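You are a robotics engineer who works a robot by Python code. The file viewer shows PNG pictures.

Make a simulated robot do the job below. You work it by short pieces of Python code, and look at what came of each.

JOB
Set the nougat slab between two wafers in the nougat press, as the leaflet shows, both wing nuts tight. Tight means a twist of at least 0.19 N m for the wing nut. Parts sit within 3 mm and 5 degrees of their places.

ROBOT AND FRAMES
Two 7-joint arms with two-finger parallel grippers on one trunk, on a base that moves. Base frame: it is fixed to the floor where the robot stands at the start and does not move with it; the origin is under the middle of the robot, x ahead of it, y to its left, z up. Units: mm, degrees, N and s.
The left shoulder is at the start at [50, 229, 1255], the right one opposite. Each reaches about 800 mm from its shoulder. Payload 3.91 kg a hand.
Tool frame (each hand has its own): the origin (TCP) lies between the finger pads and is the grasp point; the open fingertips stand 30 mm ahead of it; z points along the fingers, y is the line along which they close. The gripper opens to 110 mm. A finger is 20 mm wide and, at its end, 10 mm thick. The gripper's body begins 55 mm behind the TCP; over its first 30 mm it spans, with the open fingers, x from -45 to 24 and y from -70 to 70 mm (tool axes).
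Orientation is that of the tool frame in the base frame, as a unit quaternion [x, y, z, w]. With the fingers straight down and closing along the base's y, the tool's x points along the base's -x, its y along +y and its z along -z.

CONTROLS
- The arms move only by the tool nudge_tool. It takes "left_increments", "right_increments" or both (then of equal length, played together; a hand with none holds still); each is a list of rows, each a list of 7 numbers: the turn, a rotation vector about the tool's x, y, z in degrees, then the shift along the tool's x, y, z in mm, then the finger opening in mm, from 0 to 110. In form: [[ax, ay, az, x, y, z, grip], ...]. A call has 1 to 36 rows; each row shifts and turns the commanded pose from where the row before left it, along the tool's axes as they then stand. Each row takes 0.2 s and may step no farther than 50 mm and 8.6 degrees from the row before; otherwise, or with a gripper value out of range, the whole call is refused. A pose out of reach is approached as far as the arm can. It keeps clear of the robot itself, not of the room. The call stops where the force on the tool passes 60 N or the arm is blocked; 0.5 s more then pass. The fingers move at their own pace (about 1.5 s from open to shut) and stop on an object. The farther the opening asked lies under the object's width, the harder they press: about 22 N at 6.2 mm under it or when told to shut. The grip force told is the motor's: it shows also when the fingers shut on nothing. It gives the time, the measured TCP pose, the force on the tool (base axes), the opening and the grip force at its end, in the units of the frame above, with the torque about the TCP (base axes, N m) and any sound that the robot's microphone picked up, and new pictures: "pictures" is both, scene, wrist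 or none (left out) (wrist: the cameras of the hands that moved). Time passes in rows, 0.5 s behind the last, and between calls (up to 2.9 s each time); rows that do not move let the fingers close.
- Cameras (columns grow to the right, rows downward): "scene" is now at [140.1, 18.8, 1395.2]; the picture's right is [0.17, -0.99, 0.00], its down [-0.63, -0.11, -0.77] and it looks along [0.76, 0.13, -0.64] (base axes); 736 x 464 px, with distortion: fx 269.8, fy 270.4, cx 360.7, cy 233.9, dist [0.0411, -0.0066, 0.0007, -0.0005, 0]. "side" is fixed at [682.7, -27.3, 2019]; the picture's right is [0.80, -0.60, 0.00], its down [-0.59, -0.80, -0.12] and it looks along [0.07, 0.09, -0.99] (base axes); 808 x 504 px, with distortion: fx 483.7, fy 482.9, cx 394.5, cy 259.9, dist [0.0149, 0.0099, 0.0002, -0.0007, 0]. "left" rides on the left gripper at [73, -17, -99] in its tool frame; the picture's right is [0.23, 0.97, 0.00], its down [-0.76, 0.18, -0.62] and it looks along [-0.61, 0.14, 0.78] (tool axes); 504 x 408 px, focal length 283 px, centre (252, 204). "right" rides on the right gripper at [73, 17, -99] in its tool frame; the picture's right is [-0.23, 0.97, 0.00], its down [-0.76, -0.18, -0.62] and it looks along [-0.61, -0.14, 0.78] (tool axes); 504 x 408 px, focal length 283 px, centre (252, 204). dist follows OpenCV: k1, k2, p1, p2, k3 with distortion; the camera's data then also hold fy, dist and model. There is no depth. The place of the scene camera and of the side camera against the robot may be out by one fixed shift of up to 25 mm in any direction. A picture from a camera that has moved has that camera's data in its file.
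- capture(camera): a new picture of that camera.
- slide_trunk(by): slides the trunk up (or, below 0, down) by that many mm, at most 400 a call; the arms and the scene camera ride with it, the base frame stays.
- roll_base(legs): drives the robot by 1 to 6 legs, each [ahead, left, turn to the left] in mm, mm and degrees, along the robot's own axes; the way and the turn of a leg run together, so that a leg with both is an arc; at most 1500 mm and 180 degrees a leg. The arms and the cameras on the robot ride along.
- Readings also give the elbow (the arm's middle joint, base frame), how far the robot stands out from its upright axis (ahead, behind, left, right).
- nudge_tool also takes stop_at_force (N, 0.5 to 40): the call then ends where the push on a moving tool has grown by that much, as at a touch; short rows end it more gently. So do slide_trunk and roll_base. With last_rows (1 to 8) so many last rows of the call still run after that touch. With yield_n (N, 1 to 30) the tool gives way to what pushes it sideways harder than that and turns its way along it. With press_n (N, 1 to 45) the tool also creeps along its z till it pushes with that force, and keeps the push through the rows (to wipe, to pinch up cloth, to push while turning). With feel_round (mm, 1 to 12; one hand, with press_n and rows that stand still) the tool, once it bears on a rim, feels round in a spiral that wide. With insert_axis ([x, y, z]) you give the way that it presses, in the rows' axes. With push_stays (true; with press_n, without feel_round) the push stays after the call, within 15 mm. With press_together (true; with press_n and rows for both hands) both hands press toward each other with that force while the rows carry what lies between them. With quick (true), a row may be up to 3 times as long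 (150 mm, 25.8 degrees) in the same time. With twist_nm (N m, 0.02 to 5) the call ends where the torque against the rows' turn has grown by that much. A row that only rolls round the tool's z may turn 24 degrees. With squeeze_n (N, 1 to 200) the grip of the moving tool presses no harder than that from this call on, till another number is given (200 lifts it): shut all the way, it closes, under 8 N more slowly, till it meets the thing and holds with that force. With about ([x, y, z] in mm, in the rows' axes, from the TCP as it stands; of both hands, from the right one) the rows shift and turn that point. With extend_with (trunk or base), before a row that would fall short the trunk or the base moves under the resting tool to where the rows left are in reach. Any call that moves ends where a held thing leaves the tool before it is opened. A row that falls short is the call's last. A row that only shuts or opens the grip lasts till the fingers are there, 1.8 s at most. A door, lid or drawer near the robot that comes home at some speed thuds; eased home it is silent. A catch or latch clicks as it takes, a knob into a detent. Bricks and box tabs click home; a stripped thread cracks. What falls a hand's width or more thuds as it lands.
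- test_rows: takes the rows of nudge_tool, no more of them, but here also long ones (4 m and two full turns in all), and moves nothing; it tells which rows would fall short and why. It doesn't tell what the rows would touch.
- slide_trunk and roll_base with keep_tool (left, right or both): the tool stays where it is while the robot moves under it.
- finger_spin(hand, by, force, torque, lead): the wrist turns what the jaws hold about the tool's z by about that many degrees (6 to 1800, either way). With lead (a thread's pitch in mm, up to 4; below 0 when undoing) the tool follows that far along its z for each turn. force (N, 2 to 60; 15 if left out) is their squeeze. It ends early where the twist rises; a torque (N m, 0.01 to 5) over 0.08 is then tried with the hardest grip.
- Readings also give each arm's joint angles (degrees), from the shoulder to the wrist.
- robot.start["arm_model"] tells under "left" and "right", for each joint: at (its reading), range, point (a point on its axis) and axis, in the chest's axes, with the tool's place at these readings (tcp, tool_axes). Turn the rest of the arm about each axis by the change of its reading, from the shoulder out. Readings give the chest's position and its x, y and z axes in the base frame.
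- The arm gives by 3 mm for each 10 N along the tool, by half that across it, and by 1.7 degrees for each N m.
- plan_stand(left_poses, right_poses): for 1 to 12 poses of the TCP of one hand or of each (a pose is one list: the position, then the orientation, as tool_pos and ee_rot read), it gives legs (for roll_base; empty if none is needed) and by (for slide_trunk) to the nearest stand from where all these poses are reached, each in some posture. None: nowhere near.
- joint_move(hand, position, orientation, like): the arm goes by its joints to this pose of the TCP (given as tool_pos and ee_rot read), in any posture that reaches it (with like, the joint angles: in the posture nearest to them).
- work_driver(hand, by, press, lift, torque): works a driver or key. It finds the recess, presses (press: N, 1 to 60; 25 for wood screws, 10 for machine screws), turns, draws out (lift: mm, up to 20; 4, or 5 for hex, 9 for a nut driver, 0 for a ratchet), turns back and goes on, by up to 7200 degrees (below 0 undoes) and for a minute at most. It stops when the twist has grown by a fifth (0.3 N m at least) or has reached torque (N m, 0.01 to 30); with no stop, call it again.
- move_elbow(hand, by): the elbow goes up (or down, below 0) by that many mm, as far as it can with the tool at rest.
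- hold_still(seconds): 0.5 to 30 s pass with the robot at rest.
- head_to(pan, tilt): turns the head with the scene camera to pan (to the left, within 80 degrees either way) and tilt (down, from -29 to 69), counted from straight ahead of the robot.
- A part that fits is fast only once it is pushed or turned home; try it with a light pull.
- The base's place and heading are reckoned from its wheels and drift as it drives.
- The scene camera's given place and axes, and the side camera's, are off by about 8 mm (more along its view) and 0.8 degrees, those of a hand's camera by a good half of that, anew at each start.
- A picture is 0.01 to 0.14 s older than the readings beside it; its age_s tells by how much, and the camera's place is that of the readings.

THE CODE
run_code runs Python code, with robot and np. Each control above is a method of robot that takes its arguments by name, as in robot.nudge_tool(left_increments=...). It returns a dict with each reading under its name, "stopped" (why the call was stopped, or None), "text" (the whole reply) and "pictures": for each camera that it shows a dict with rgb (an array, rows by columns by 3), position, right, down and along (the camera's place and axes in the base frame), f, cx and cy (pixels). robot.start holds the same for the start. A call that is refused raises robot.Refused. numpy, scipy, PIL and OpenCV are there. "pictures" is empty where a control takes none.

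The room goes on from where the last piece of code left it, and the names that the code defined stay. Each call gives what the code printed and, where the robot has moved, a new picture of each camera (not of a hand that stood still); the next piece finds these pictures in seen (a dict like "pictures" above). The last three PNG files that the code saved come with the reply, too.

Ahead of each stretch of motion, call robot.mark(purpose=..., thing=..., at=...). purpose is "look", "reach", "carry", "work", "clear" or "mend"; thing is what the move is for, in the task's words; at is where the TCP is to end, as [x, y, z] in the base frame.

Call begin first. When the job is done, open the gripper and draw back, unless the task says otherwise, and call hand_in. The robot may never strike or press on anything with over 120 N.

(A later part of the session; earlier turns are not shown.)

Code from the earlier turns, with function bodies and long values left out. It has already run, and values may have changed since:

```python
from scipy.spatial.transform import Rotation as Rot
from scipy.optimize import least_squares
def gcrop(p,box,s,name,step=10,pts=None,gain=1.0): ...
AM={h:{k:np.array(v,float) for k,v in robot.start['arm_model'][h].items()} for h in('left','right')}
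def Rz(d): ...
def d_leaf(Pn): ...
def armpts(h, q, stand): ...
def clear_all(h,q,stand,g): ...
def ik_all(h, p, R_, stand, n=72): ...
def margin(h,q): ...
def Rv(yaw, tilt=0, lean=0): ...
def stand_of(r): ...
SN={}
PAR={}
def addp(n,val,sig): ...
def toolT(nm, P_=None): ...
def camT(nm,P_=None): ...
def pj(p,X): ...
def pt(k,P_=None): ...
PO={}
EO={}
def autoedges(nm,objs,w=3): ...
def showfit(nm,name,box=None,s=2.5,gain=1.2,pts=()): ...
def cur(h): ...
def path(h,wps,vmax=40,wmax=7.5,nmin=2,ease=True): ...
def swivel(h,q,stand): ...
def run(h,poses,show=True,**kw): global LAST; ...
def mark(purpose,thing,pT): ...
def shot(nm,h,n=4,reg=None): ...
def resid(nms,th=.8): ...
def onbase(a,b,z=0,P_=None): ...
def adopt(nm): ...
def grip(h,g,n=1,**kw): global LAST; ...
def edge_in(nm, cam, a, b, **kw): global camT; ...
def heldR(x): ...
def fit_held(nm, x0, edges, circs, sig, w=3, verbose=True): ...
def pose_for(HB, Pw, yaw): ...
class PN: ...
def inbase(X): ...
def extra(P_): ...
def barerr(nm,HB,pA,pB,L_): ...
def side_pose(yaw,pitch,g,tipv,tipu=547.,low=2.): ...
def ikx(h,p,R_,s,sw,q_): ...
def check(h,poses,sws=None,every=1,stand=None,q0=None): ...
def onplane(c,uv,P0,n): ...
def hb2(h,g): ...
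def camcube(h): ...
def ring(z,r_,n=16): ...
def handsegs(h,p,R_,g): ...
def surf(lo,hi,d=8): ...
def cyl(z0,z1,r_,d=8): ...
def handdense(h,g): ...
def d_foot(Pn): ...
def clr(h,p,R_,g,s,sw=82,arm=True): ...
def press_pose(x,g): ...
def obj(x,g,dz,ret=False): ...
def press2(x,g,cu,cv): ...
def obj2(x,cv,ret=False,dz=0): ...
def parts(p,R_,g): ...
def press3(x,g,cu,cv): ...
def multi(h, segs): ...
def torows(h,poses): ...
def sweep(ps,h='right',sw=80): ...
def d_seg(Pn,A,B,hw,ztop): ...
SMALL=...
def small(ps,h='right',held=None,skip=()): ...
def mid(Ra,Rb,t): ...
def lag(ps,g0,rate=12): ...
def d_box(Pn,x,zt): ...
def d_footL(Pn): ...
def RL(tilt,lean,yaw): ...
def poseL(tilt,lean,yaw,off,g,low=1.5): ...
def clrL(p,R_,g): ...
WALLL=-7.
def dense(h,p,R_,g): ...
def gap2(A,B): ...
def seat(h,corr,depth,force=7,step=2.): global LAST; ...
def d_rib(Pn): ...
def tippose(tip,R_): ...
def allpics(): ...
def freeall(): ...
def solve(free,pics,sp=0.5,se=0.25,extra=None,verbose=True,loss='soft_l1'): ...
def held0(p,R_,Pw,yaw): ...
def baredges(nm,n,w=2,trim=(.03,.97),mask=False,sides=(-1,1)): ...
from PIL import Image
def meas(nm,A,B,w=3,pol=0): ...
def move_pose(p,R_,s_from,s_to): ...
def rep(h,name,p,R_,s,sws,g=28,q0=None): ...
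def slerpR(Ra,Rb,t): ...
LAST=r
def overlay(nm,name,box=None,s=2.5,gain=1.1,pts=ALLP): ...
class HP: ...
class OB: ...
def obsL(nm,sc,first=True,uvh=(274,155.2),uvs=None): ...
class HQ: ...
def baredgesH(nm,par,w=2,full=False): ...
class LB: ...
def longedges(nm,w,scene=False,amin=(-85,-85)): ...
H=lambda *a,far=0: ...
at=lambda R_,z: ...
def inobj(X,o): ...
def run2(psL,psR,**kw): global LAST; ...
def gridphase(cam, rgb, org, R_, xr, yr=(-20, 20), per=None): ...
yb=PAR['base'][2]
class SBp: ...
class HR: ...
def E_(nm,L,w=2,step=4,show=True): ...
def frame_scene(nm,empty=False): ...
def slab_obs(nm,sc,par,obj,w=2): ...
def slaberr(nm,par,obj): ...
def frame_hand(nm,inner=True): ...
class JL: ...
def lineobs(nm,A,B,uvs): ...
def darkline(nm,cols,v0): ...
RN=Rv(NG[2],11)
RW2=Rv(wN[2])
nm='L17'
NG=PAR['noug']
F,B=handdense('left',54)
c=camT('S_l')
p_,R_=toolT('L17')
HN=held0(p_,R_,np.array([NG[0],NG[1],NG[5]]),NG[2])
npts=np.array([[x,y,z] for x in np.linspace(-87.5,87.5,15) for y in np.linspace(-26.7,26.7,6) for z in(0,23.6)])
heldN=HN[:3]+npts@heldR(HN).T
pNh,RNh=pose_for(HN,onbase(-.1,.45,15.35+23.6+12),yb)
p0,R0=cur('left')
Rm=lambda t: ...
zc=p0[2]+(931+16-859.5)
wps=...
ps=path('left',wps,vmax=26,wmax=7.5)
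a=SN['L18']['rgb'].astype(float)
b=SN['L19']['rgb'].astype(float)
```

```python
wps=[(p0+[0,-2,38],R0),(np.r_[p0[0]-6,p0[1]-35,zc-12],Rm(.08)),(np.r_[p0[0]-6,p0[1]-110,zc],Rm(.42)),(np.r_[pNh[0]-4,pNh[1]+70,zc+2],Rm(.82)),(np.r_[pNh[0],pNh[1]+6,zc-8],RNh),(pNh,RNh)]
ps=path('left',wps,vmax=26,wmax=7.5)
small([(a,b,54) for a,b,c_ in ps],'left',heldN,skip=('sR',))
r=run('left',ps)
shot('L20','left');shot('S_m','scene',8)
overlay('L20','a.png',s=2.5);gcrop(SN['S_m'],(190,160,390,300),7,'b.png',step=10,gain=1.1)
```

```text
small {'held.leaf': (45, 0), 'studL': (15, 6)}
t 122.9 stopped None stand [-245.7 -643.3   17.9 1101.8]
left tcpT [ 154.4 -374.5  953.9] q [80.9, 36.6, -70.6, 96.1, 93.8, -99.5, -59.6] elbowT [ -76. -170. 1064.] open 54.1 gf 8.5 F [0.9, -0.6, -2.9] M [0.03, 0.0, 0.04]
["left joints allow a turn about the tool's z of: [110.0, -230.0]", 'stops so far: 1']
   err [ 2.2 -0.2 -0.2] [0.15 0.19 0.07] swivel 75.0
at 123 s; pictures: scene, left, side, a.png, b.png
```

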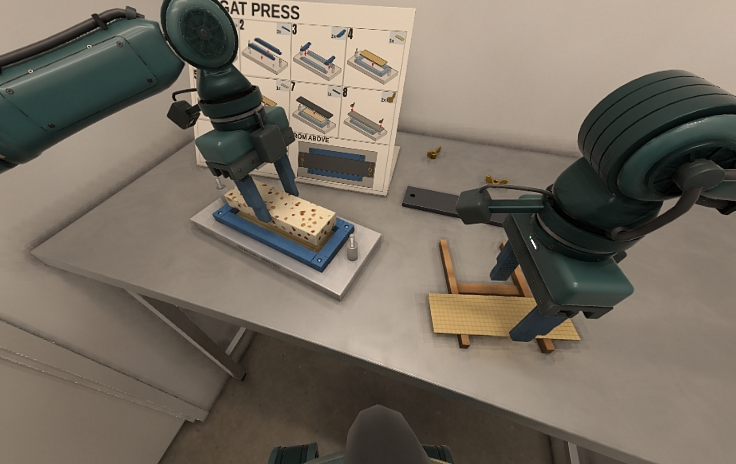

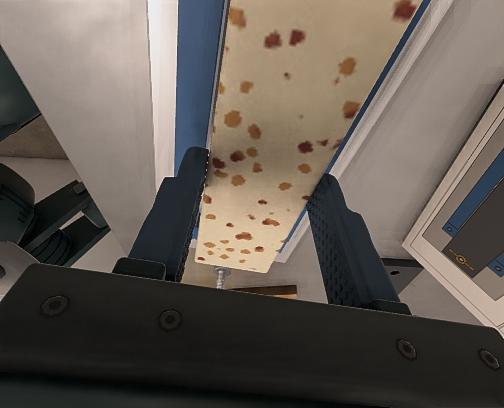

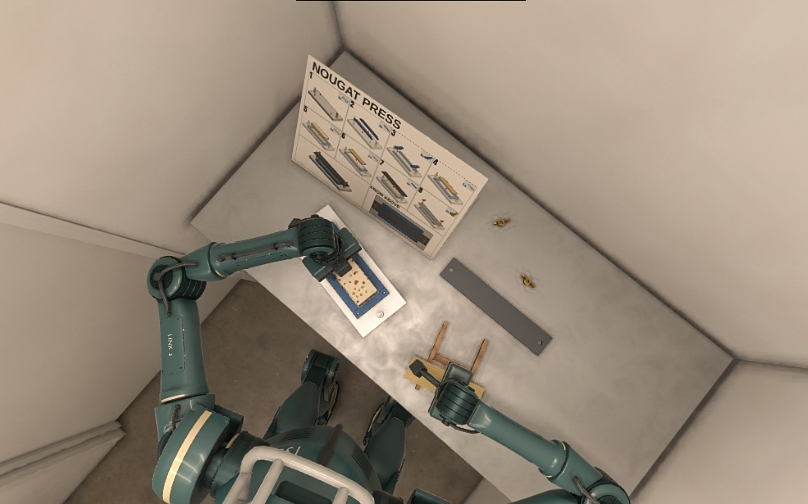

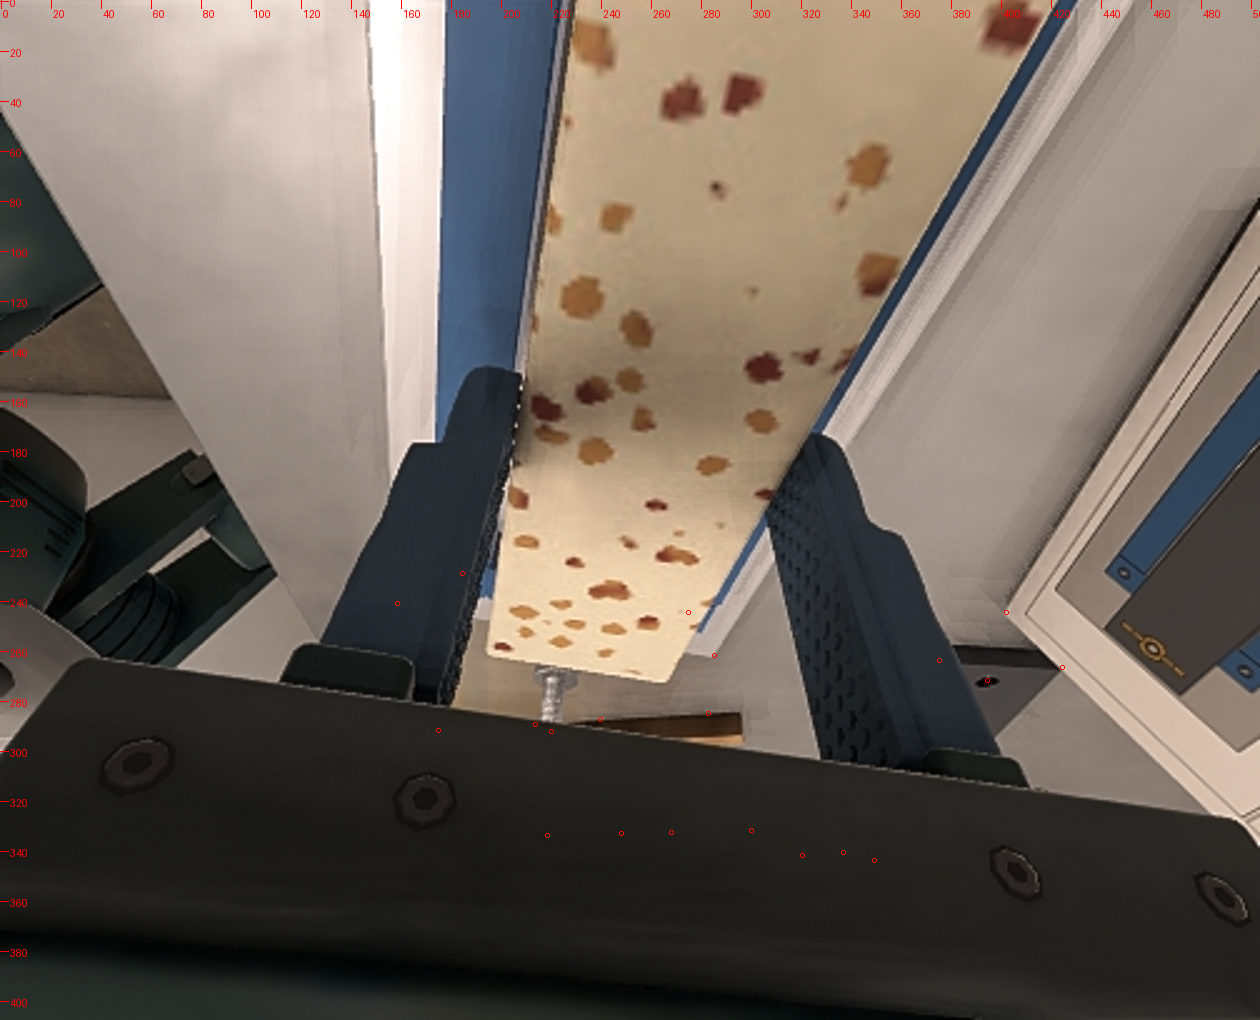

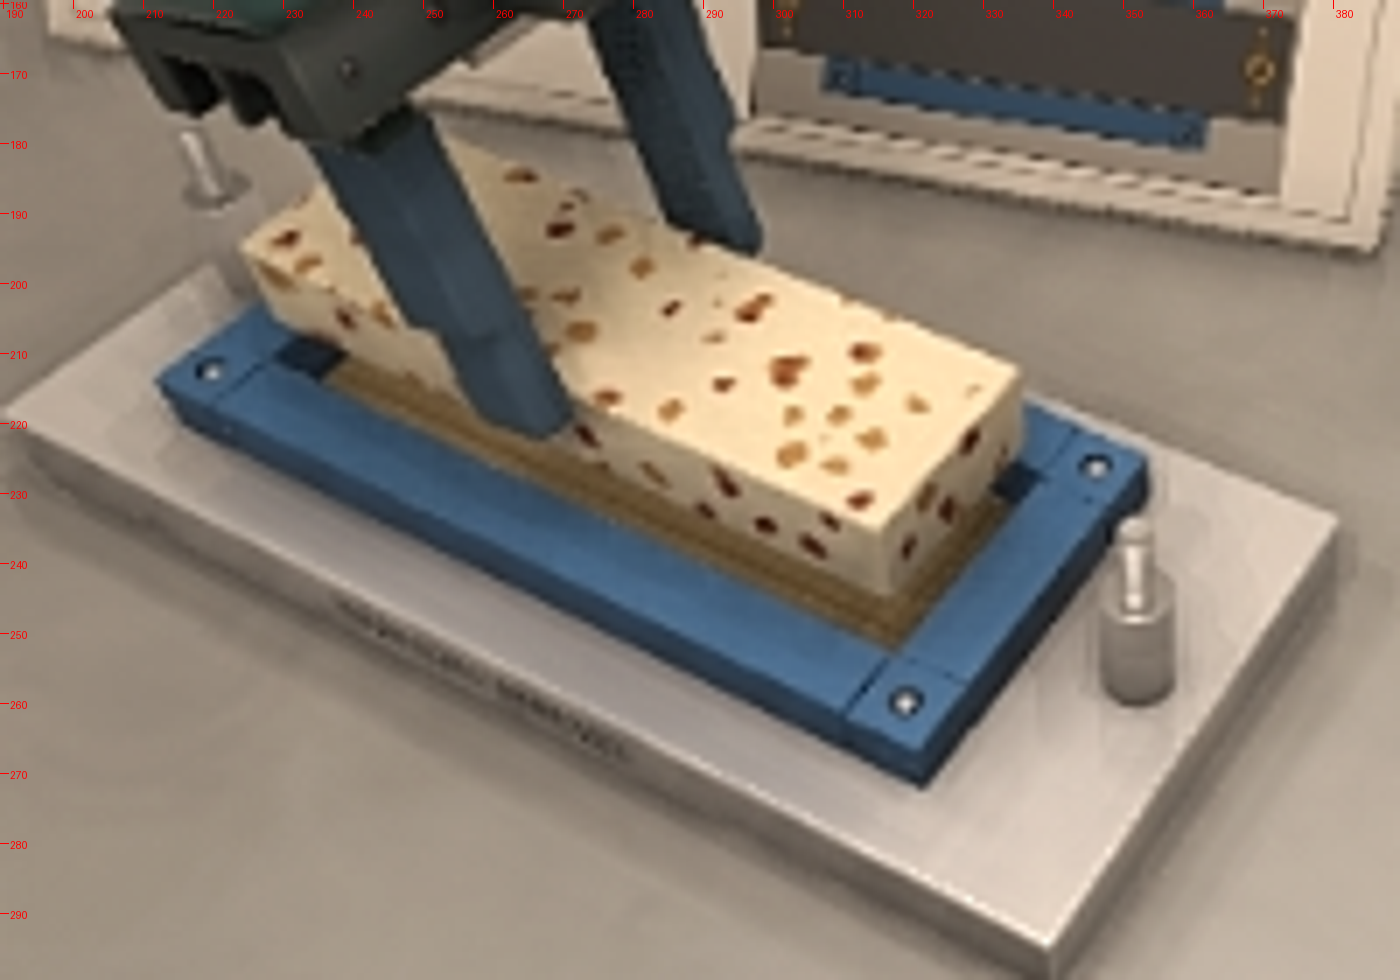

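```python
addp('hN',HN,[.7,.2,.6,.2,.5,.4]);nm='L20';sc='S_m'
PO[nm]={'leafBR':(402,244),'plH1':(394.3,271.7),'FR':(286,261.5)};PO[sc]={}
def noug_obs(nm,sc,bottom=True):
    H=lambda *a:HR(nm,'hN','noug',*a)
    Eh=E_(nm,[(H(.7,1),H(.15,1)),(H(-.3,1),H(-.95,1)),(H(.7,-1),H(.15,-1)),(H(-.4,-1),H(-.95,-1)),(H(-1,-.85),H(-1,.85))],2,4)
    L=[(H(-1,-.9),H(-1,.9)),(H(-.15,-1),H(-.97,-1)),(H(-.2,1),H(-.97,1)),(H(1,-.93),H(1,-.3)),(H(.97,-1),H(.55,-1))]
    if bottom: L+=[(H(-1,-.9,23.7),H(-1,.9,23.7)),(H(-.1,-1,23.7),H(-.97,-1,23.7)),(H(1,-1,2),H(1,-1,22))]
    return Eh,E_(sc,L,1.5,3)
for it in range(3):
    Eh,Es=noug_obs(nm,sc)
    EO[nm]=Eh+E_(nm,[(LB(0,-70,-1,1),LB(0,0,-1,1)),(LB(0,-70,1,1),LB(0,0,1,1)),(LB(1,-70,1,1),LB(1,0,1,1))],3 if it==0 else 1.5,5)
    EO[sc]=Es+E_(sc,[(LB(0,-80,-1,1),LB(0,80,-1,1)),(LB(0,-80,-1,0),LB(0,80,-1,0)),(SBp(1,-44,1,1),SBp(1,10,1,1)),(SBp(0,-44,-1,1),SBp(0,-20,-1,1)),(SBp(1,-25,-1,1),SBp(1,25,-1,1)),(LB(0,-70,1,1),LB(0,85,1,1))],1.5,3)+autoedges(sc,['wN'],2)+E_(sc,[('NR','FR')],2)
    solve(['n_L20','n_S_m','hN'],[nm,sc],sp=.5,verbose=['n_L20','n_S_m','hN'] if it==2 else [])
resid([nm,sc]);slaberr(nm,'hN','noug')
showfit(sc,'b.png',(190,160,390,300),7);showfit(nm,'a.png',(140,0,450,300),4)
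```

```text
L20 [27, 12, 21, 9, 16]
S_m [10, 14, 13, 3, 5, 7, 11, 4]
L20 [16, 16, 28]
S_m [28, 28, 11, 5, 10, 27]
S_m [18]
L20 [27, 13, 23, 10, 16]
S_m [10, 15, 13, 4, 5, 6, 11, 4]
L20 [23, 24, 28]
S_m [28, 28, 11, 5, 10, 27]
S_m [18]
L20 [27, 13, 23, 10, 16]
S_m [10, 15, 13, 4, 5, 8, 11, 4]
L20 [23, 25, 28]
S_m [28, 28, 11, 5, 10, 27]
S_m [18]
cost 58.5 n 438
n_L20 [ 0.83 -1.04 -1.38 -0.06 -0.1   0.  ] +- [0.15 0.63 0.14 0.09 0.12 0.05]
n_S_m [-0.18  1.27 -0.12 -0.1  -0.07 -0.09] +- [0.19 0.36 0.21 0.04 0.03 0.03]
hN [ 0.38 -0.23 22.13  0.12 10.82 -0.3 ] +- [0.32 0.04 0.17 0.05 0.09 0.25]
L20 {'FR': [-1.2, 0.5]} [0.09, -0.33, -0.01, 0.24, -0.12, -0.16, 0.1, 0.01]
S_m {} [-0.04, -0.25, -0.22, 0.02, -0.6, 0.45, 0.48, 0.1, 0.04, 0.12, 0.14, -0.0, 0.12, 0.01, -0.07, 0.0, -0.02, -0.06, -0.45]
end 1 [-87.78   2.07  48.57] end -1 [87.31  2.11 48.56] centre [-0.23  2.09 48.56] frame a [-90.69  90.28] b [-28.99  29.9 ]
at 123 s; pictures: b.png, a.png
```

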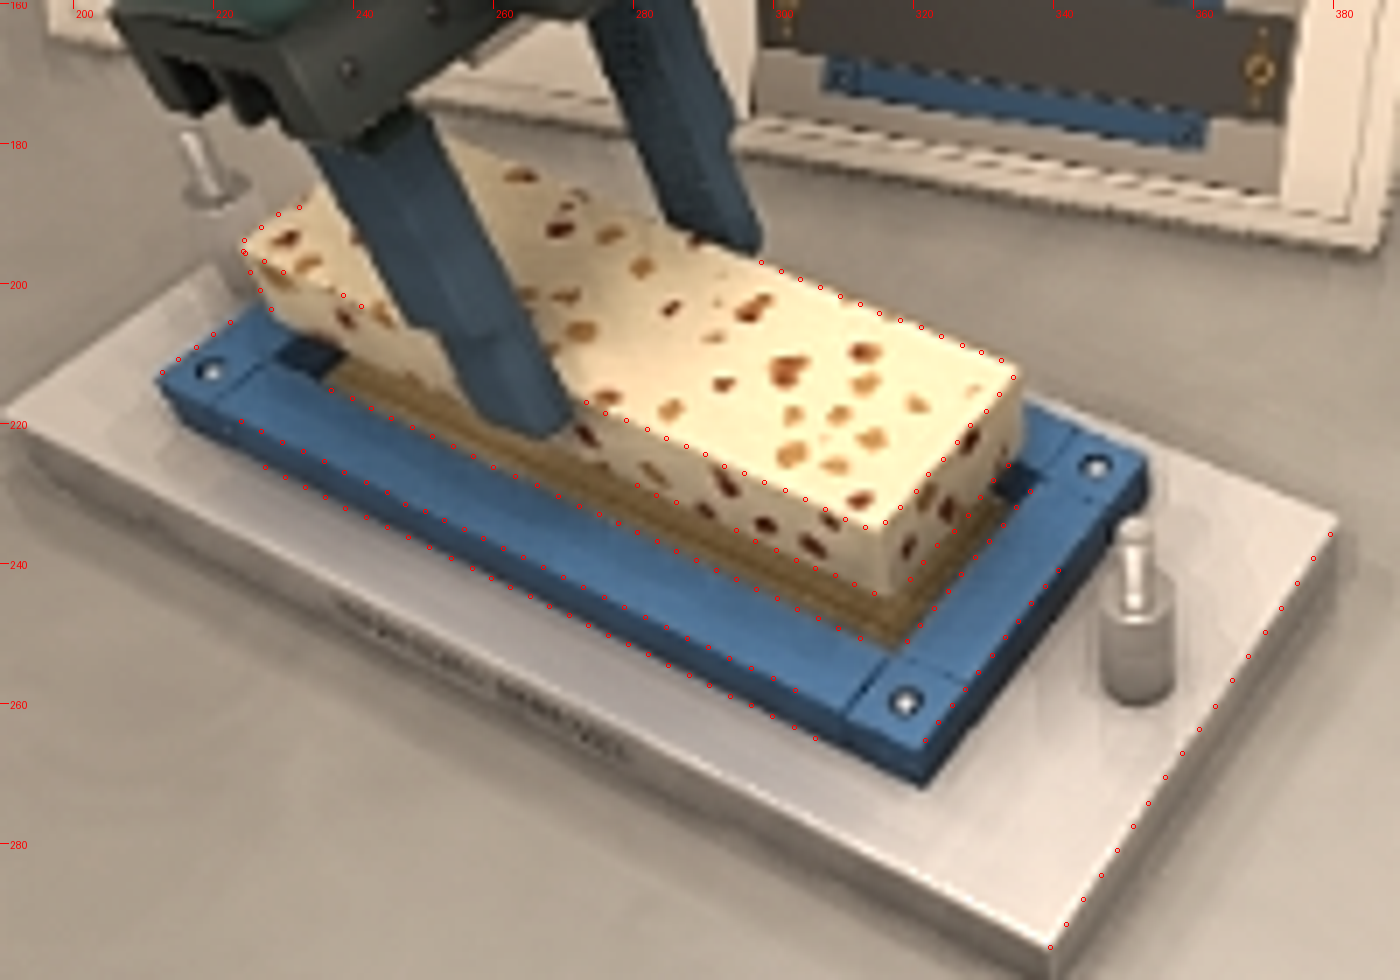

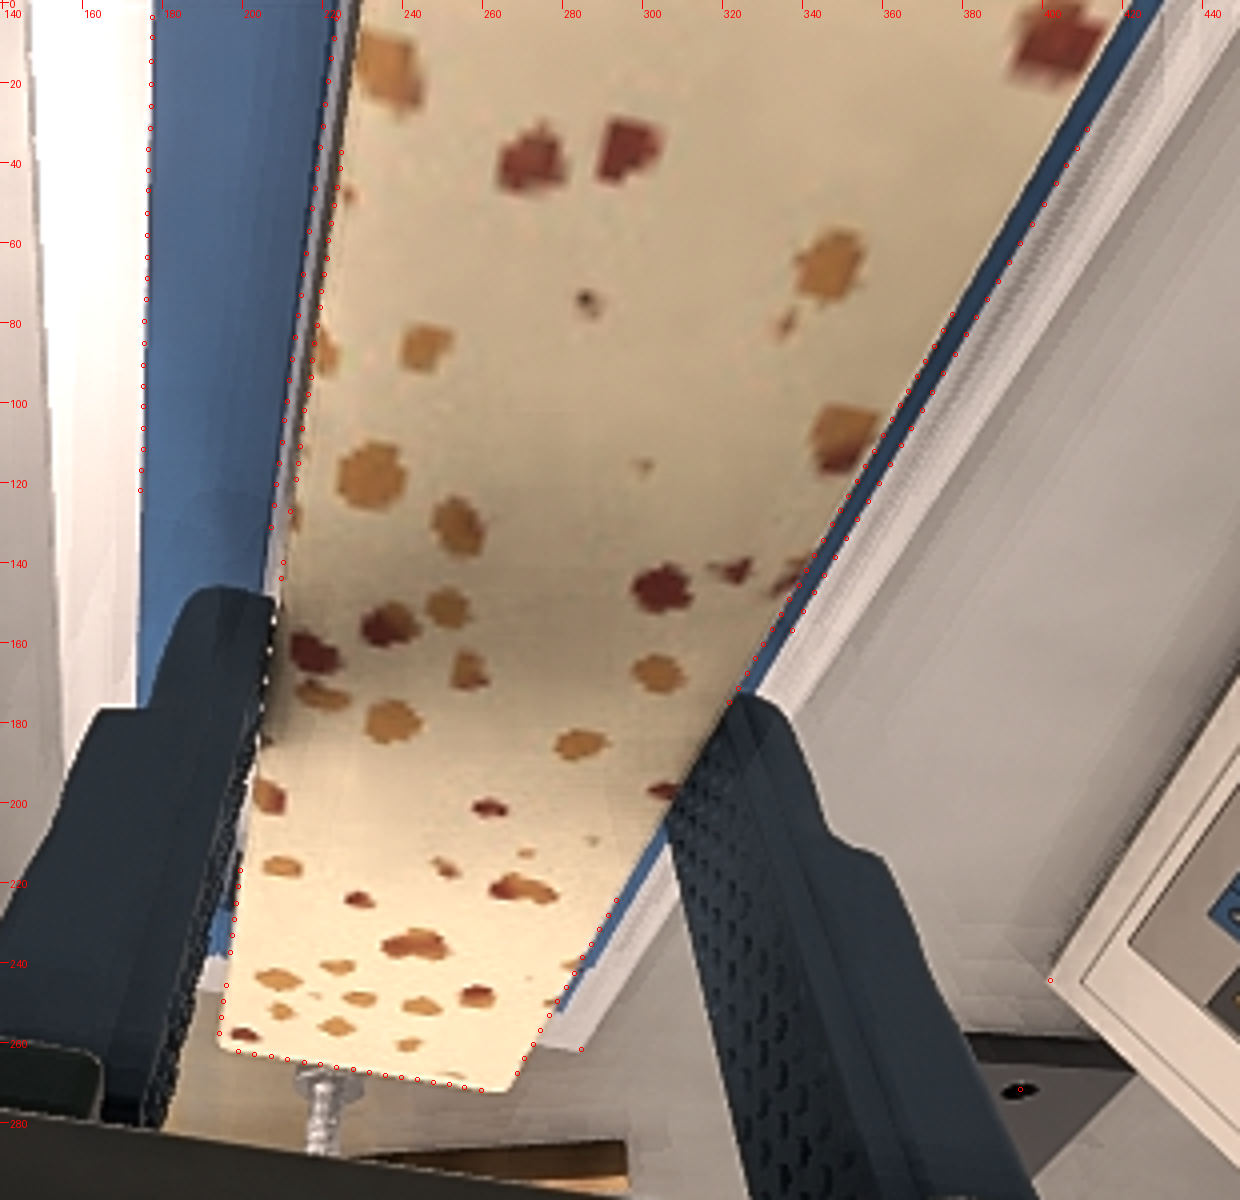

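```python
adopt('L20')
pS,RS=pose_for(PAR['hN'],onbase(0,.45,26.1),yb);p0,R0=cur('left');print(pS-p0,np.degrees(Rot.from_matrix(RS@R0.T).as_rotvec()))
ps=[(pS+[0,0,z],RS,0) for z in (20,16.5,12.5,8.5,5,2.5,1,0,-.7)]
r=run('left',ps,stop_at_force=4)
shot('L21','left');shot('S_n','scene',8)
gcrop(SN['L21'],(140,0,450,300),4,'a.png',step=20);gcrop(SN['S_n'],(190,160,390,300),7,'b.png',step=10,gain=1.1)
```

```text
adopt shift [ 1.71 -1.14 -1.69] [0.11 0.1  0.1 ]
[ -1.58   0.08 -22.46] [ 0.04  0.19 -0.01]
t 125.0 stopped None stand [-245.7 -643.3   17.9 1101.8]
left tcpT [ 151.2 -374.5  931. ] q [78.5, 37.2, -71.4, 97.1, 91.9, -97.4, -60.0] elbowT [ -79. -169. 1056.] open 54.1 gf 8.7 F [-1.0, 0.0, -1.5] M [-0.05, 0.03, -0.03]
["left joints allow a turn about the tool's z of: [110.0, -230.0]", 'stops so far: 1']
   err [-1.1  0.8  1.7] [ 0.01 -0.1  -0.02] swivel 75.0
at 125 s; pictures: scene, left, side, a.png, b.png
```

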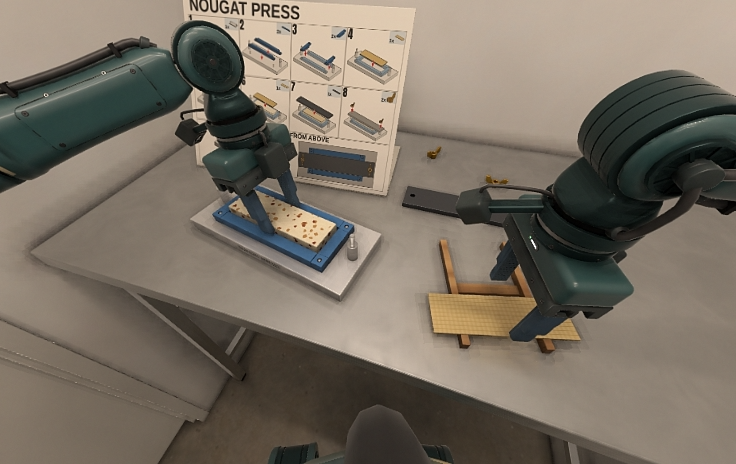

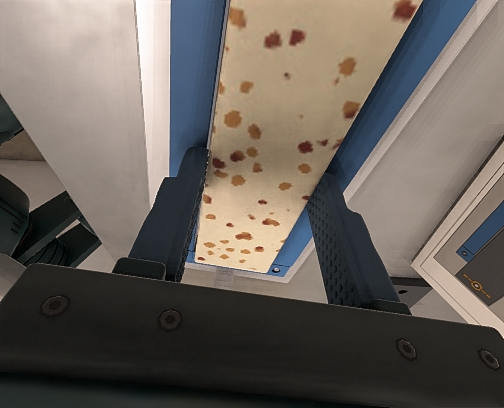

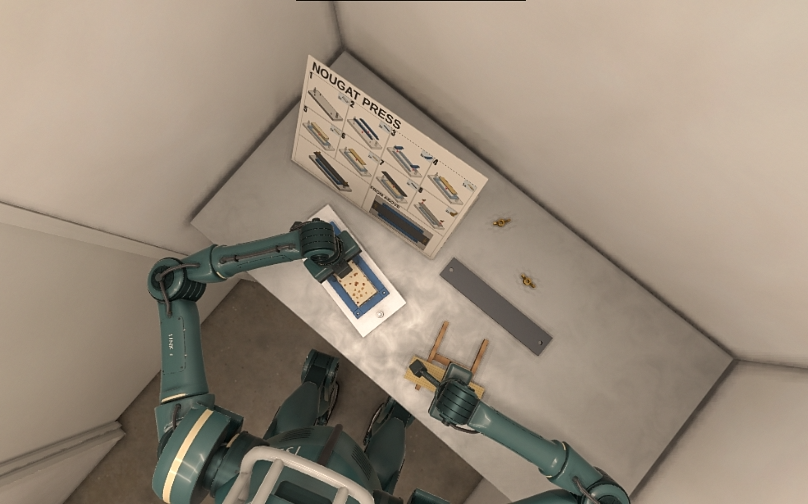

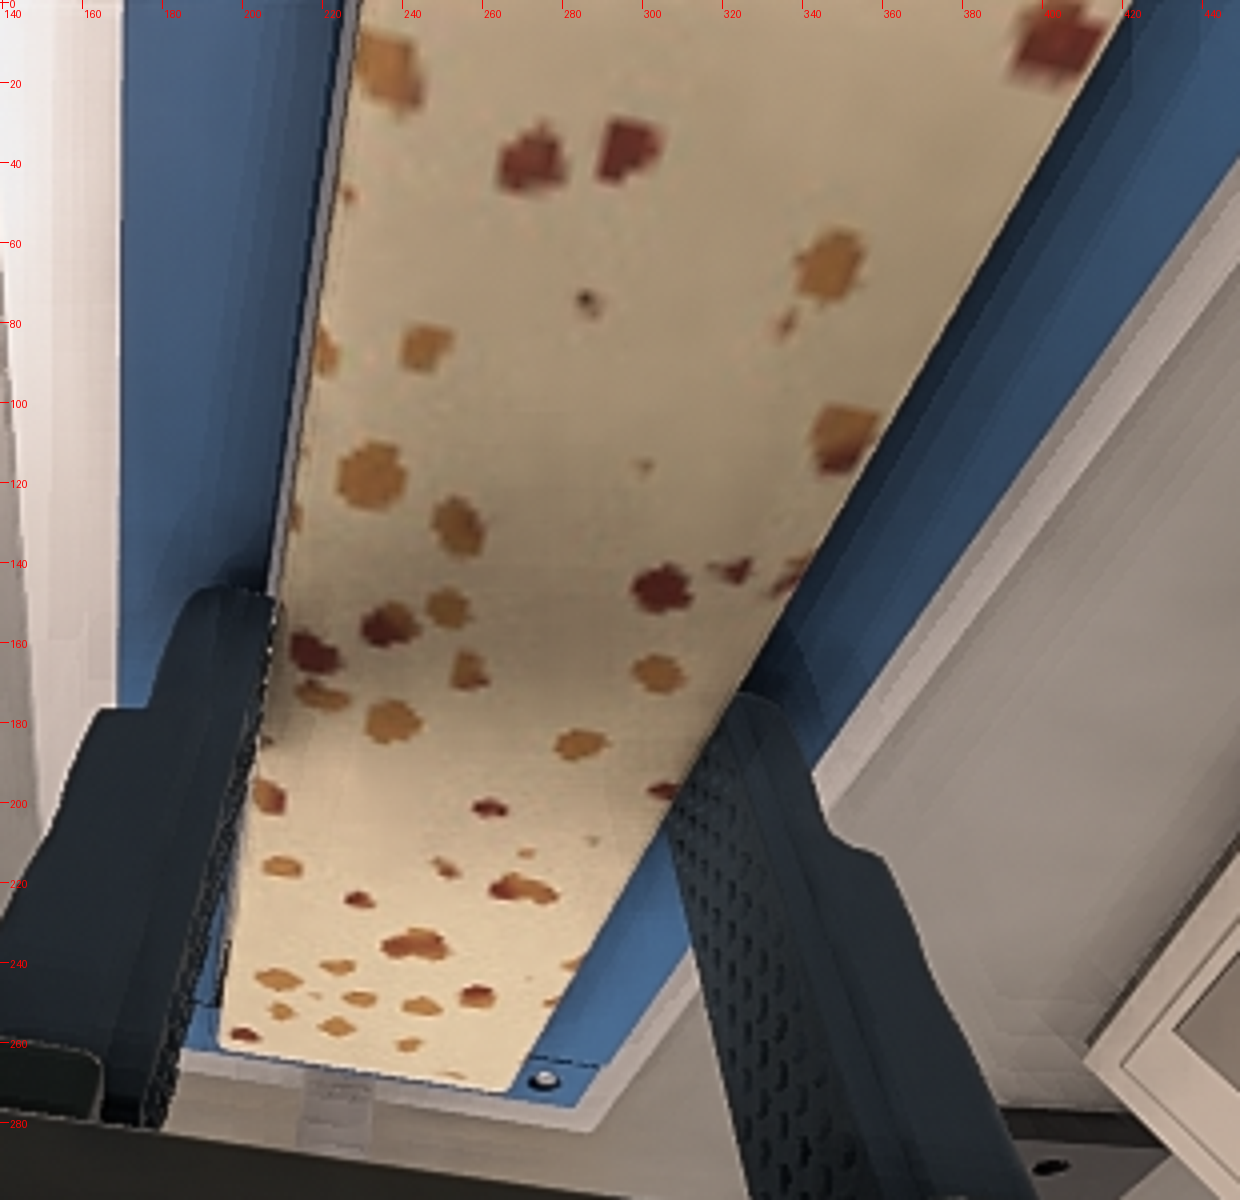

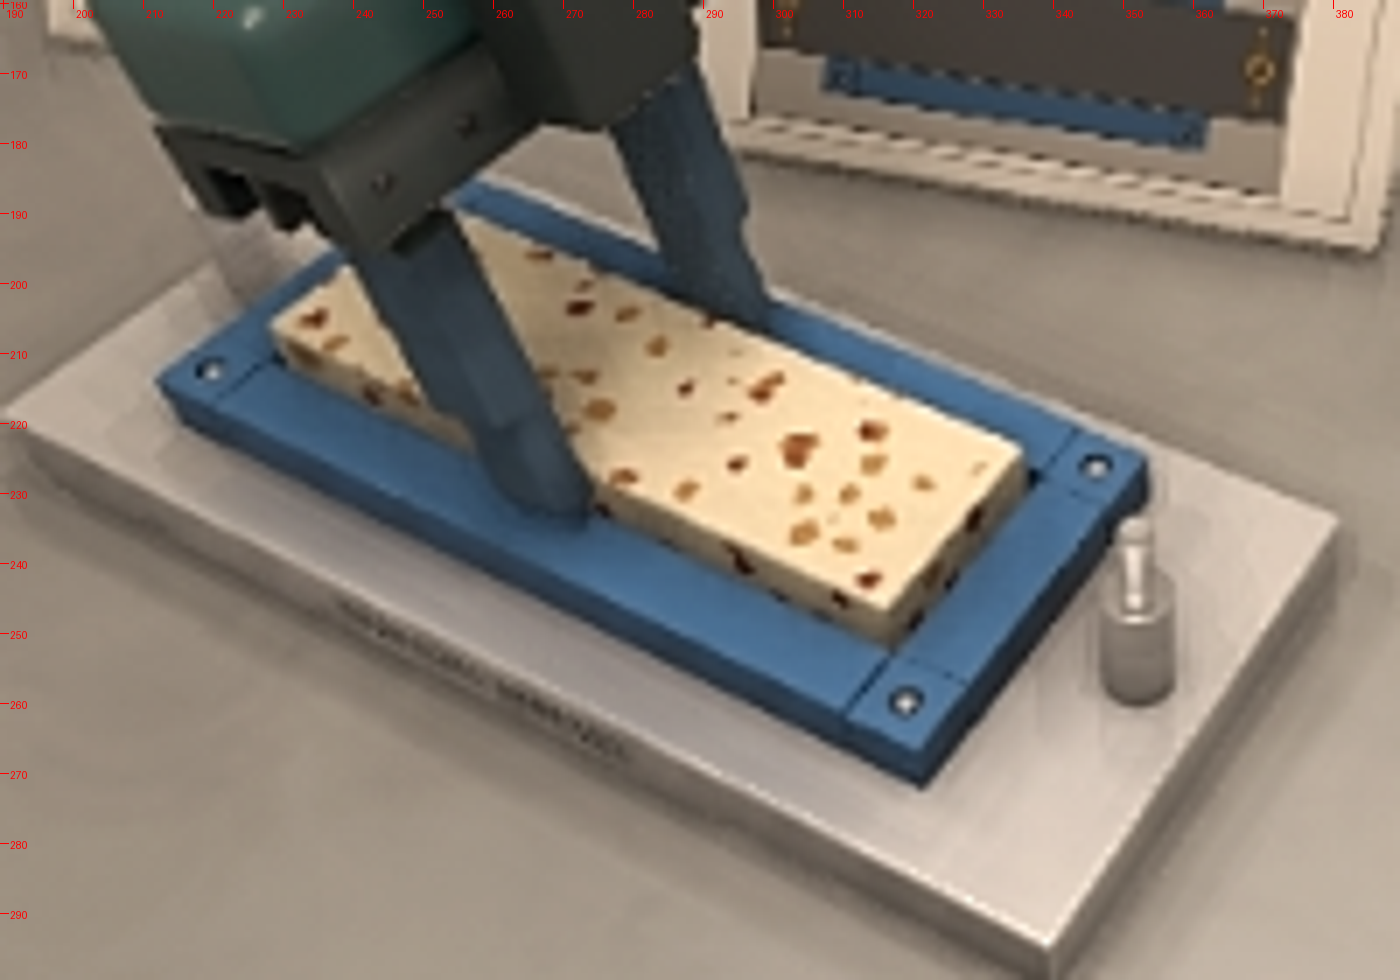

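```python
nm='L21';sc='S_n';PO[nm]={PN(1,1,1):(275.4,269)};PO[sc]={}
for it in range(3):
    Eh,Es=noug_obs(nm,sc,False)
    EO[nm]=Eh+E_(nm,[(LB(0,-70,-1,1),LB(0,-10,-1,1)),(LB(0,-70,1,1),LB(0,-10,1,1)),(LB(1,-40,1,1),LB(1,0,1,1))],3 if it==0 else 1.5,5)
    EO[sc]=Es+E_(sc,[(LB(0,-80,-1,1),LB(0,80,-1,1)),(LB(0,-80,-1,0),LB(0,80,-1,0)),(SBp(1,-44,1,1),SBp(1,10,1,1)),(SBp(0,-44,-1,1),SBp(0,-20,-1,1)),(LB(1,25,1,1),LB(1,100,1,1))],1.5,3,False)+autoedges(sc,['wN'],2)
    solve(['n_L21','n_S_n','hN','n_L20','n_S_m'],[nm,sc,'L20','S_m'],sp=.5,verbose=['n_L21','hN'] if it==2 else [])
slaberr(nm,'hN','noug')
sL_=pt(PN(-1,0,2));sR_=pt(PN(1,0,2));qR=np.array([85,30,-80,90,-90,95,0.])
for s in [(-182,-625,30,1102),(-178,-610,28,1102),(-175,-582,27.2,1102)]:
    print(s)
    rep('right','studL',sL_+[0,0,22],Rv(-60),s,(85,),20,qR);rep('right','studR',sR_+[0,0,22],Rv(-60),s,(85,),20,qR);rep('right','nutA',np.array([476,-587,893.]),Rv(-38),s,(85,),20,qR)
```

```text
L21 [27, 13, 19, 10, 16]
S_n [10, 14, 13, 4, 7]
L21 [10, 0, 15]
L21 [27, 13, 24, 8, 16]
S_n [10, 14, 13, 4, 7]
L21 [25, 27, 15]
L21 [27, 13, 24, 8, 16]
S_n [10, 14, 13, 4, 7]
L21 [25, 27, 15]
cost 96.4 n 791
n_L21 [ 0.94 -0.1  -0.75 -0.02 -0.01  0.04] +- [0.08 0.64 0.11 0.06 0.06 0.06]
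hN [ 0.11 -0.2  22.29  0.14 10.85 -0.39] +- [0.25 0.03 0.13 0.04 0.07 0.19]
end 1 [-88.21  -0.08  26.07] end -1 [86.88 -0.15 25.94] centre [-0.66 -0.11 26.01] frame a [-90.69  90.28] b [-28.99  29.9 ]
(-182, -625, 30, 1102)
studL D 586 sw85 q[91, -20, -81, 40, -96, 96, -30] m2/j2 wall341 leaf180 tab184 torso66
studR D 328 sw85 q[89, 27, -80, 123, -86, 98, 6] m16/j6 wall341 leaf199 tab170 torso150
nutA D 543 sw85 q[84, 37, -82, 62, -97, 92, -88] m23/j6 wall308 leaf69 tab148 torso189
(-178, -610, 28, 1102)
studL D 578 sw85 q[91, -19, -82, 45, -95, 97, -28] m3/j2 wall351 leaf170 tab183 torso69
studR D 320 sw85 q[89, 26, -80, 124, -86, 98, 6] m16/j6 wall351 leaf199 tab170 torso142
nutA D 541 sw85 q[84, 37, -82, 63, -97, 92, -88] m23/j6 wall310 leaf69 tab148 torso188
(-175, -582, 27.2, 1102)
studL D 554 sw85 q[91, -13, -82, 57, -94, 97, -22] m9/j2 wall377 leaf145 tab180 torso84
studR D 298 sw85 q[88, 30, -80, 129, -85, 98, 6] m14/j4 wall367 leaf198 tab170 torso129
nutA D 532 sw85 q[83, 40, -81, 66, -96, 92, -89] m23/j6 wall312 leaf69 tab148 torso194
at 125 s; pictures: none, as the robot has not moved
```

```python
SBn=stand_of(LAST);SC=(-195,-600,35,1102)
rep('right','studL',sL_+[0,0,22],Rv(-60),SC,(85,),20,qR);rep('right','studR',sR_+[0,0,22],Rv(-60),SC,(85,),20,qR);rep('right','nutA',np.array([476,-587,893.]),Rv(-38),SC,(85,),20,qR)
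qL=np.array(LAST['left_joint angles']);res=[]
def sweepgap(X):
    d=np.hypot(X[:,0]-sL_[0],X[:,1]-sL_[1])-X[:,3];z=X[:,2]
    return (d-np.where(z>1000,112,np.where(z>960,75,45))).min()
for u_ in (-20,20,60):
  for v_ in (-130,-170,-210):
    for yaw,tilt in ((-101,11),(-70,20),(-40,25),(-10,25)):
      for z_ in (985,):
        p=np.array([u_,v_,z_*1.]);R_=Rv(yaw,tilt);ok=[]
        for s in (SBn,SC):
            q=ikx('left',p,R_,s,72,qL)
            if q is None: ok=None;break
            c=clear_all('left',q,s,60);S4=armpts('left',q,s)[2]
            ok.append((min(c['arm']['left'],c['body']['left']),margin('left',q).min(),sweepgap(np.vstack([dense('left',p,R_,60),S4])),ik_all('left',p,R_,s)[1]))
        if ok: res.append((u_,v_,yaw,tilt,np.min(ok,0).round()))
for x in res:
    if x[4][0]>15 and x[4][2]>15: print(x)
```

```text
studL D 549 sw85 q[91, -5, -82, 60, -94, 97, -21] m17/j6 wall381 leaf139 tab180 torso105
studR D 293 sw85 q[88, 38, -79, 130, -85, 98, 7] m13/j4 wall369 leaf196 tab170 torso145
nutA D 527 sw85 q[82, 49, -80, 68, -96, 92, -89] m23/j6 wall310 leaf69 tab147 torso207
(-20, -130, -10, 25, array([ 17.,  16.,  98., 331.]))
at 125 s; pictures: none, as the robot has not moved
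```

```python
qS=ikx('right',sL_+[0,0,22],Rv(-60),SC,85,qR);armS=armpts('right',qS,SC)[2]
def sweepgap(X):
    d=np.hypot(X[:,0]-sL_[0],X[:,1]-sL_[1]);z=X[:,2];o=[]
    for r_,z0,z1 in((45,900,1008),(65,1008,1056),(112,1025,1092),(50,1056,1195)):
        o.append((np.hypot(np.maximum(d-r_,0),np.maximum(np.maximum(z0-z,z-z1),0))-X[:,3]).min())
    return min(o)
res=[]
for u_ in (-40,0,40,80):
  for v_ in (-100,-140,-200,-260):
    for yaw,tilt in ((-40,25),(-10,25),(20,25),(-10,45),(20,45),(40,35)):
      for z_ in (930,985):
        p=np.array([u_,v_,z_*1.]);R_=Rv(yaw,tilt);ok=[];D_=dense('left',p,R_,54)
        if sweepgap(D_)<25 or (WALLL-D_[:,1]-D_[:,3]).min()<22: continue
        for s in (SBn,SC):
            q=ikx('left',p,R_,s,72,qL)
            if q is None: ok=None;break
            c=clear_all('left',q,s,54);S4=armpts('left',q,s)[2]
            ok.append((c['arm']['left'],c['body']['left'],margin('left',q).min(),sweepgap(np.vstack([D_,S4])),ik_all('left',p,R_,s)[1]))
        if ok: res.append((u_,v_,z_,yaw,tilt,np.min(ok,0).round()))
for x in sorted(res,key=lambda x:-x[5][0])[:25]: print(x)
```

```text
(-40, -200, 930, -10, 45, array([ 76., 121.,   3., 122., 239.]))
(-40, -140, 930, -10, 45, array([ 74.,  61.,  14., 138., 292.]))
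(-40, -100, 930, 20, 45, array([ 71.,  47.,   9., 130., 269.]))
(-40, -140, 930, 20, 45, array([ 70.,  87.,   1., 118., 234.]))
(-40, -260, 930, -10, 45, array([ 66., 181.,  -7., 114., 189.]))
(-40, -140, 985, -10, 45, array([ 60.,  61.,  13., 109., 291.]))
(-40, -200, 985, -10, 45, array([ 59., 121.,   2.,  99., 237.]))
(-40, -200, 930, 20, 45, array([ 58., 147.,  -8., 113., 186.]))
(-40, -100, 985, 20, 45, array([ 56.,  47.,   8., 117., 267.]))
(-40, -140, 985, 20, 45, array([ 53.,  87.,   1., 100., 232.]))
(0, -140, 930, -10, 45, array([ 49.,  61.,  13., 102., 310.]))
(0, -200, 930, -10, 45, array([ 47., 121.,   7.,  84., 260.]))
(-40, -260, 985, -10, 45, array([ 46., 181.,  -8.,  90., 186.]))
(0, -100, 930, 20, 45, array([ 45.,  47.,  10.,  96., 289.]))
(0, -140, 930, 20, 45, array([ 43.,  87.,   6.,  83., 257.]))
(-40, -100, 930, -10, 45, array([ 42.,  21.,  22., 156., 329.]))
(-40, -100, 985, -10, 45, array([ 41.,  21.,  21., 123., 328.]))
(0, -100, 930, -10, 45, array([ 40.,  21.,  13., 122., 345.]))
(-40, -200, 985, 20, 45, array([ 39., 147.,  -9.,  86., 183.]))
(-40, -100, 930, 40, 35, array([ 38.,  57.,   9., 108., 269.]))
(0, -260, 930, -10, 45, array([ 38., 181.,  -2.,  75., 216.]))
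(0, -140, 985, -10, 45, array([ 37.,  61.,  17.,  79., 308.]))
(0, -100, 985, -10, 45, array([ 35.,  21.,  25.,  94., 344.]))
(-40, -140, 930, -10, 25, array([ 34.,  66.,  16., 113., 307.]))
(-40, -100, 930, -10, 25, array([ 33.,  26.,  16., 132., 341.]))
at 125 s; pictures: none, as the robot has not moved
```

```python
pP=np.array([0,-140,950.]);RP=Rv(-10,44);p0,R0=cur('left')
Rk=lambda t:Rv(yb+(-10-yb)*t,11+33*min(1,t*1.15))
psL=path('left',[(p0+[0,2,22],R0,64),(p0+[-12,25,55],Rk(.12),64),(np.array([85,-275,992.]),Rk(.5),64),(np.array([30,-190,975.]),Rk(.85),64),(pP,RP,64)],vmax=34,wmax=7.5)
for sw in(70,76,84):
    q=qL.copy();o=[]
    for p,R_,g in psL:
        q=ikx('left',p,R_,SBn,sw,q);o.append((int(clear_all('left',q,SBn,64)['arm']['left']),int(q[5]),int(q[3])))
    print(sw,o)
small(psL,'left');check('left',psL,sws=[76])
shot('R36','right');nm='R36';PO[nm]={};EO[nm]=autoedges(nm,['wN','plate'],3);solve(['n_R36'],[nm],verbose=['n_R36']);resid([nm])
print(inobj(toolT(nm)[0],'wN'))
```

```text
70 [(98, -101, 96), (93, -102, 96), (77, -101, 98), (63, -98, 101), (50, -94, 104), (40, -91, 107), (33, -87, 110), (29, -84, 112), (28, -79, 116), (31, -75, 118), (38, -70, 121), (49, -66, 122), (62, -64, 123), (73, -63, 123), (78, -62, 123)]
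76 [(92, -97, 96), (87, -98, 96), (72, -96, 98), (58, -93, 101), (46, -90, 104), (36, -86, 107), (29, -83, 110), (26, -79, 112), (26, -75, 116), (29, -70, 118), (35, -65, 121), (46, -61, 122), (59, -59, 123), (69, -57, 123), (74, -57, 123)]
84 [(88, -91, 96), (83, -92, 96), (69, -91, 98), (55, -87, 101), (43, -84, 104), (34, -80, 107), (27, -77, 110), (24, -73, 112), (24, -69, 116), (28, -64, 118), (33, -58, 121), (45, -55, 122), (57, -52, 123), (66, -51, 123), (70, -50, 123)]
small {}
 sw 76 rows 15 margin (13, 1) D 435 qend [-52.  69.  58. 123.  92. -57. -15.] {'arm.left': (26, 7)}
cost 1.3 n 103
n_R36 [ 0.9  -0.48 -0.05 -0.01 -0.01 -0.01] +- [0.17 0.3  0.25 0.06 0.06 0.05]
R36 {} [-0.03, 0.02, -0.03]
[  0.06   0.21 933.35]
at 125 s; pictures: none, as the robot has not moved
```

```python
def simik(h,q0,ps,stand,mlim=15,wl=.3):
    q=np.array(q0,float);out=[];rg=AM[h]['range']
    pa,Ra,*_=armpts(h,q,stand);p0,R0=cur(h);dp=pa-p0;dR=R0.T@Ra
    for p,R_,g in ps:
        qp=q.copy()
        def f(x):
            a,b,*_=armpts(h,x,stand);m=np.minimum(x-rg[:,0],rg[:,1]-x)
            return np.r_[(a-p-dp)*5,np.degrees(Rot.from_matrix(b@(R_@dR).T).as_rotvec())*20,(x-qp)*.1,np.maximum(mlim-m,0)*wl]
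        q=least_squares(f,q,max_nfev=15).x;out.append(q)
    return out
def simrep(h,ps,stand=None):
    s=stand or stand_of(LAST);Q=simik(h,LAST[h+'_joint angles'],ps,s)
    print([(int(swivel(h,q,s)),int(clear_all(h,q,s,ps[i][2])['arm'][h])) for i,q in enumerate(Q)],Q[-1].round(),'margin',min(margin(h,q).min() for q in Q).round());return Q
Q=simrep('left',psL)
for pP_,RP_ in((np.array([20,-140,950.]),Rv(-10,40)),(np.array([40,-125,950.]),Rv(0,35))):
    ps_=path('left',[(p0+[0,2,22],R0,64),(p0+[-12,25,55],Rk(.12),64),(np.array([90,-275,992.]),Rk(.5),64),(pP_+[30,-50,25],slerpR(Rk(.5),RP_,.7),64),(pP_,RP_,64)],vmax=34,wmax=7.5)
    Q2=simrep('left',ps_);print(sweepgap(np.vstack([dense('left',pP_,RP_,64),armpts('left',Q2[-1],SBn)[2]])))
```

```text
[(75, 92), (74, 88), (73, 74), (73, 60), (73, 48), (74, 38), (75, 30), (77, 26), (80, 25), (83, 28), (88, 36), (92, 46), (96, 58), (99, 66), (101, 70)] [ 63. 108. -72. 123. 106. -37. -19.] margin 15.0
[(75, 92), (74, 87), (73, 72), (73, 58), (73, 45), (74, 36), (75, 29), (77, 25), (80, 25), (83, 28), (87, 33), (91, 42), (95, 50), (97, 54)] [ 64. 102. -68. 121. 100. -44. -12.] margin 15.0
76.35624343477036
[(75, 92), (74, 87), (73, 72), (73, 57), (73, 44), (74, 34), (75, 28), (77, 25), (79, 24), (81, 25), (82, 27), (85, 29), (88, 34), (91, 39), (92, 41)] [ 65.  95. -65. 118.  88. -54.   7.] margin 15.0
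54.02150005066223
at 125 s; pictures: none, as the robot has not moved
```

```python
mark('clear','nougat slab',pP)
r=grip('left',64)
adopt('R36');wN=PAR['wN'];gW2=np.array([wN[0],wN[1],901.9])
psR=path('right',[(gW2,RW2,68)],vmax=8,wmax=3);pr,Rr=cur('right')
r=run2(psL[:7],[(pr,Rr,68)])
print(clear_all('left',np.array(r['left_joint angles']),stand_of(r),64)['arm']) if False else None
```

```text
t 125.6 stopped None stand [-245.8 -643.3   17.9 1101.8]
left tcpT [ 151.3 -374.4  931. ] q [78.5, 37.2, -71.4, 97.0, 91.9, -97.4, -60.0] elbowT [ -79. -169. 1056.] open 63.8 gf 0.1 F [0.7, -1.0, 1.0] M [0.03, -0.01, 0.03]
["left joints allow a turn about the tool's z of: [110.0, -230.0]", 'stops so far: 1']
adopt shift [0.22 0.   2.05] [ 0.22 -0.01 -0.1 ]
t 127.5 stopped None stand [-245.6 -643.5   17.9 1101.8]
left tcpT [  93.5 -288.1  993.4] q [72.8, 64.3, -57.3, 110.5, 104.1, -85.7, -34.2] elbowT [-212. -107. 1065.] open 63.8 gf 0.0 F [-0.8, -0.5, 0.1] M [-0.01, -0.01, -0.01]
right tcpT [  99.7 -720.6  933.7] q [87.7, 55.2, -82.0, 137.1, -86.5, 95.0, -5.4] elbowT [  129. -1019.  1096.] open 67.8 gf 0.1 F [-0.3, 0.6, 0.0] M [0.0, 0.06, -0.01]
["left joints allow a turn about the tool's z of: [140.0, -210.0]", "right joints allow a turn about the tool's z of: [170.0, -160.0]", 'stops so far: 1']
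   err left [-2.   1.4  1.6] [ 0.3  -0.07 -0.01] swivel 74.0
   err right [-0.  -0.7  0.3] [ 0.03 -0.07 -0.05] swivel 86.0
at 127 s; pictures: scene, left, side
```

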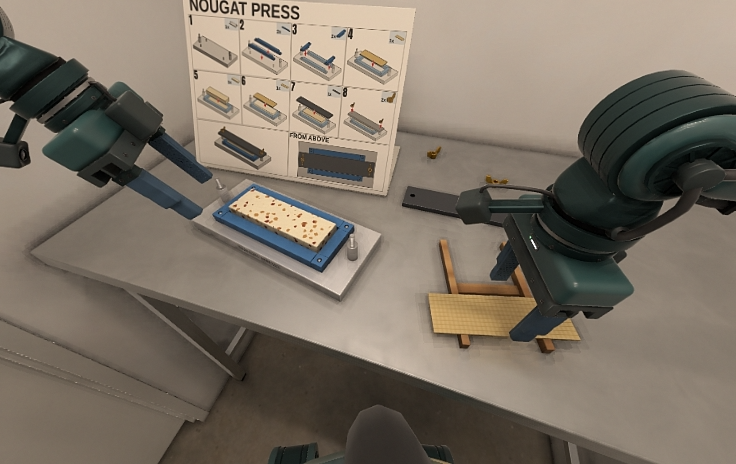

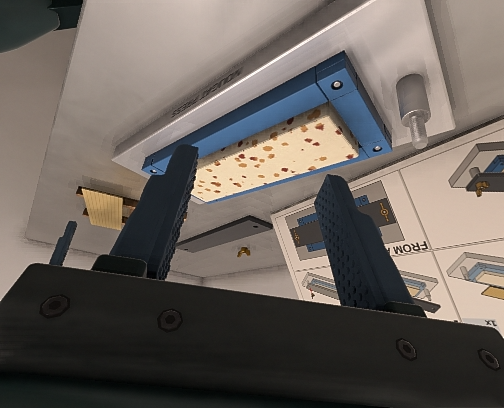

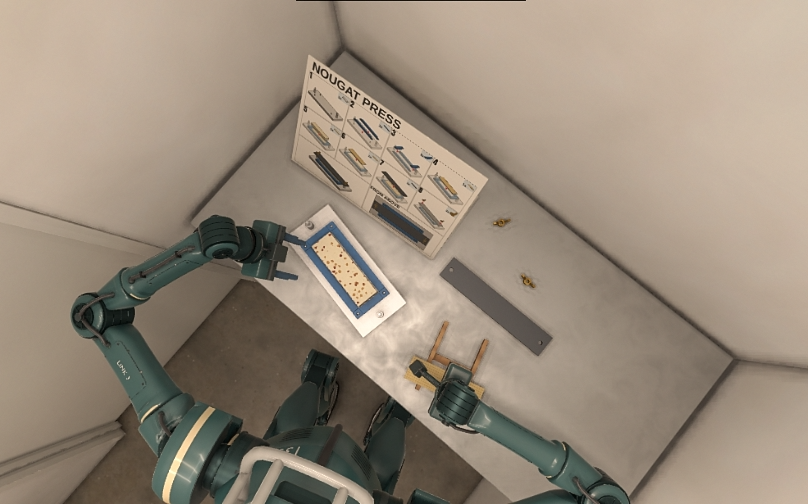

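```python
shot('C22','side',6);shot('L22','left');shot('S_o','scene',8)
c=camT('C22')
P_=[pj(c,np.array([u_,-4.3,z_]))[0] for u_ in range(-600,101,100) for z_ in (0,500,860,1065,1300)]
gcrop(c,(0,150,320,504),4,'a.png',step=20,pts=P_,gain=1.2)
Image.fromarray(np.clip(np.hstack([SN['S0']['rgb'],SN['S2']['rgb']]),0,255).astype(np.uint8)).save('b.png')
for uv in [(0,203),(100,229),(200,259),(0,222),(100,243),(245,278),(122,430),(0,470)]:
    print(uv,onplane(c,uv,np.array([0,-4.3,0]),np.array([0,1.,0])).round())
```

```text
(0, 203) [ -84.   -4. 1312.]
(100, 229) [ -81.   -4. 1083.]
(200, 259) [-86.  -4. 606.]
(0, 222) [-113.   -4. 1286.]
(100, 243) [-110.   -4. 1050.]
(245, 278) [-113.   -4.  138.]
(122, 430) [-868.   -4.   63.]
(0, 470) [-811.   -4.  679.]
at 127 s; pictures: a.png, b.png
```

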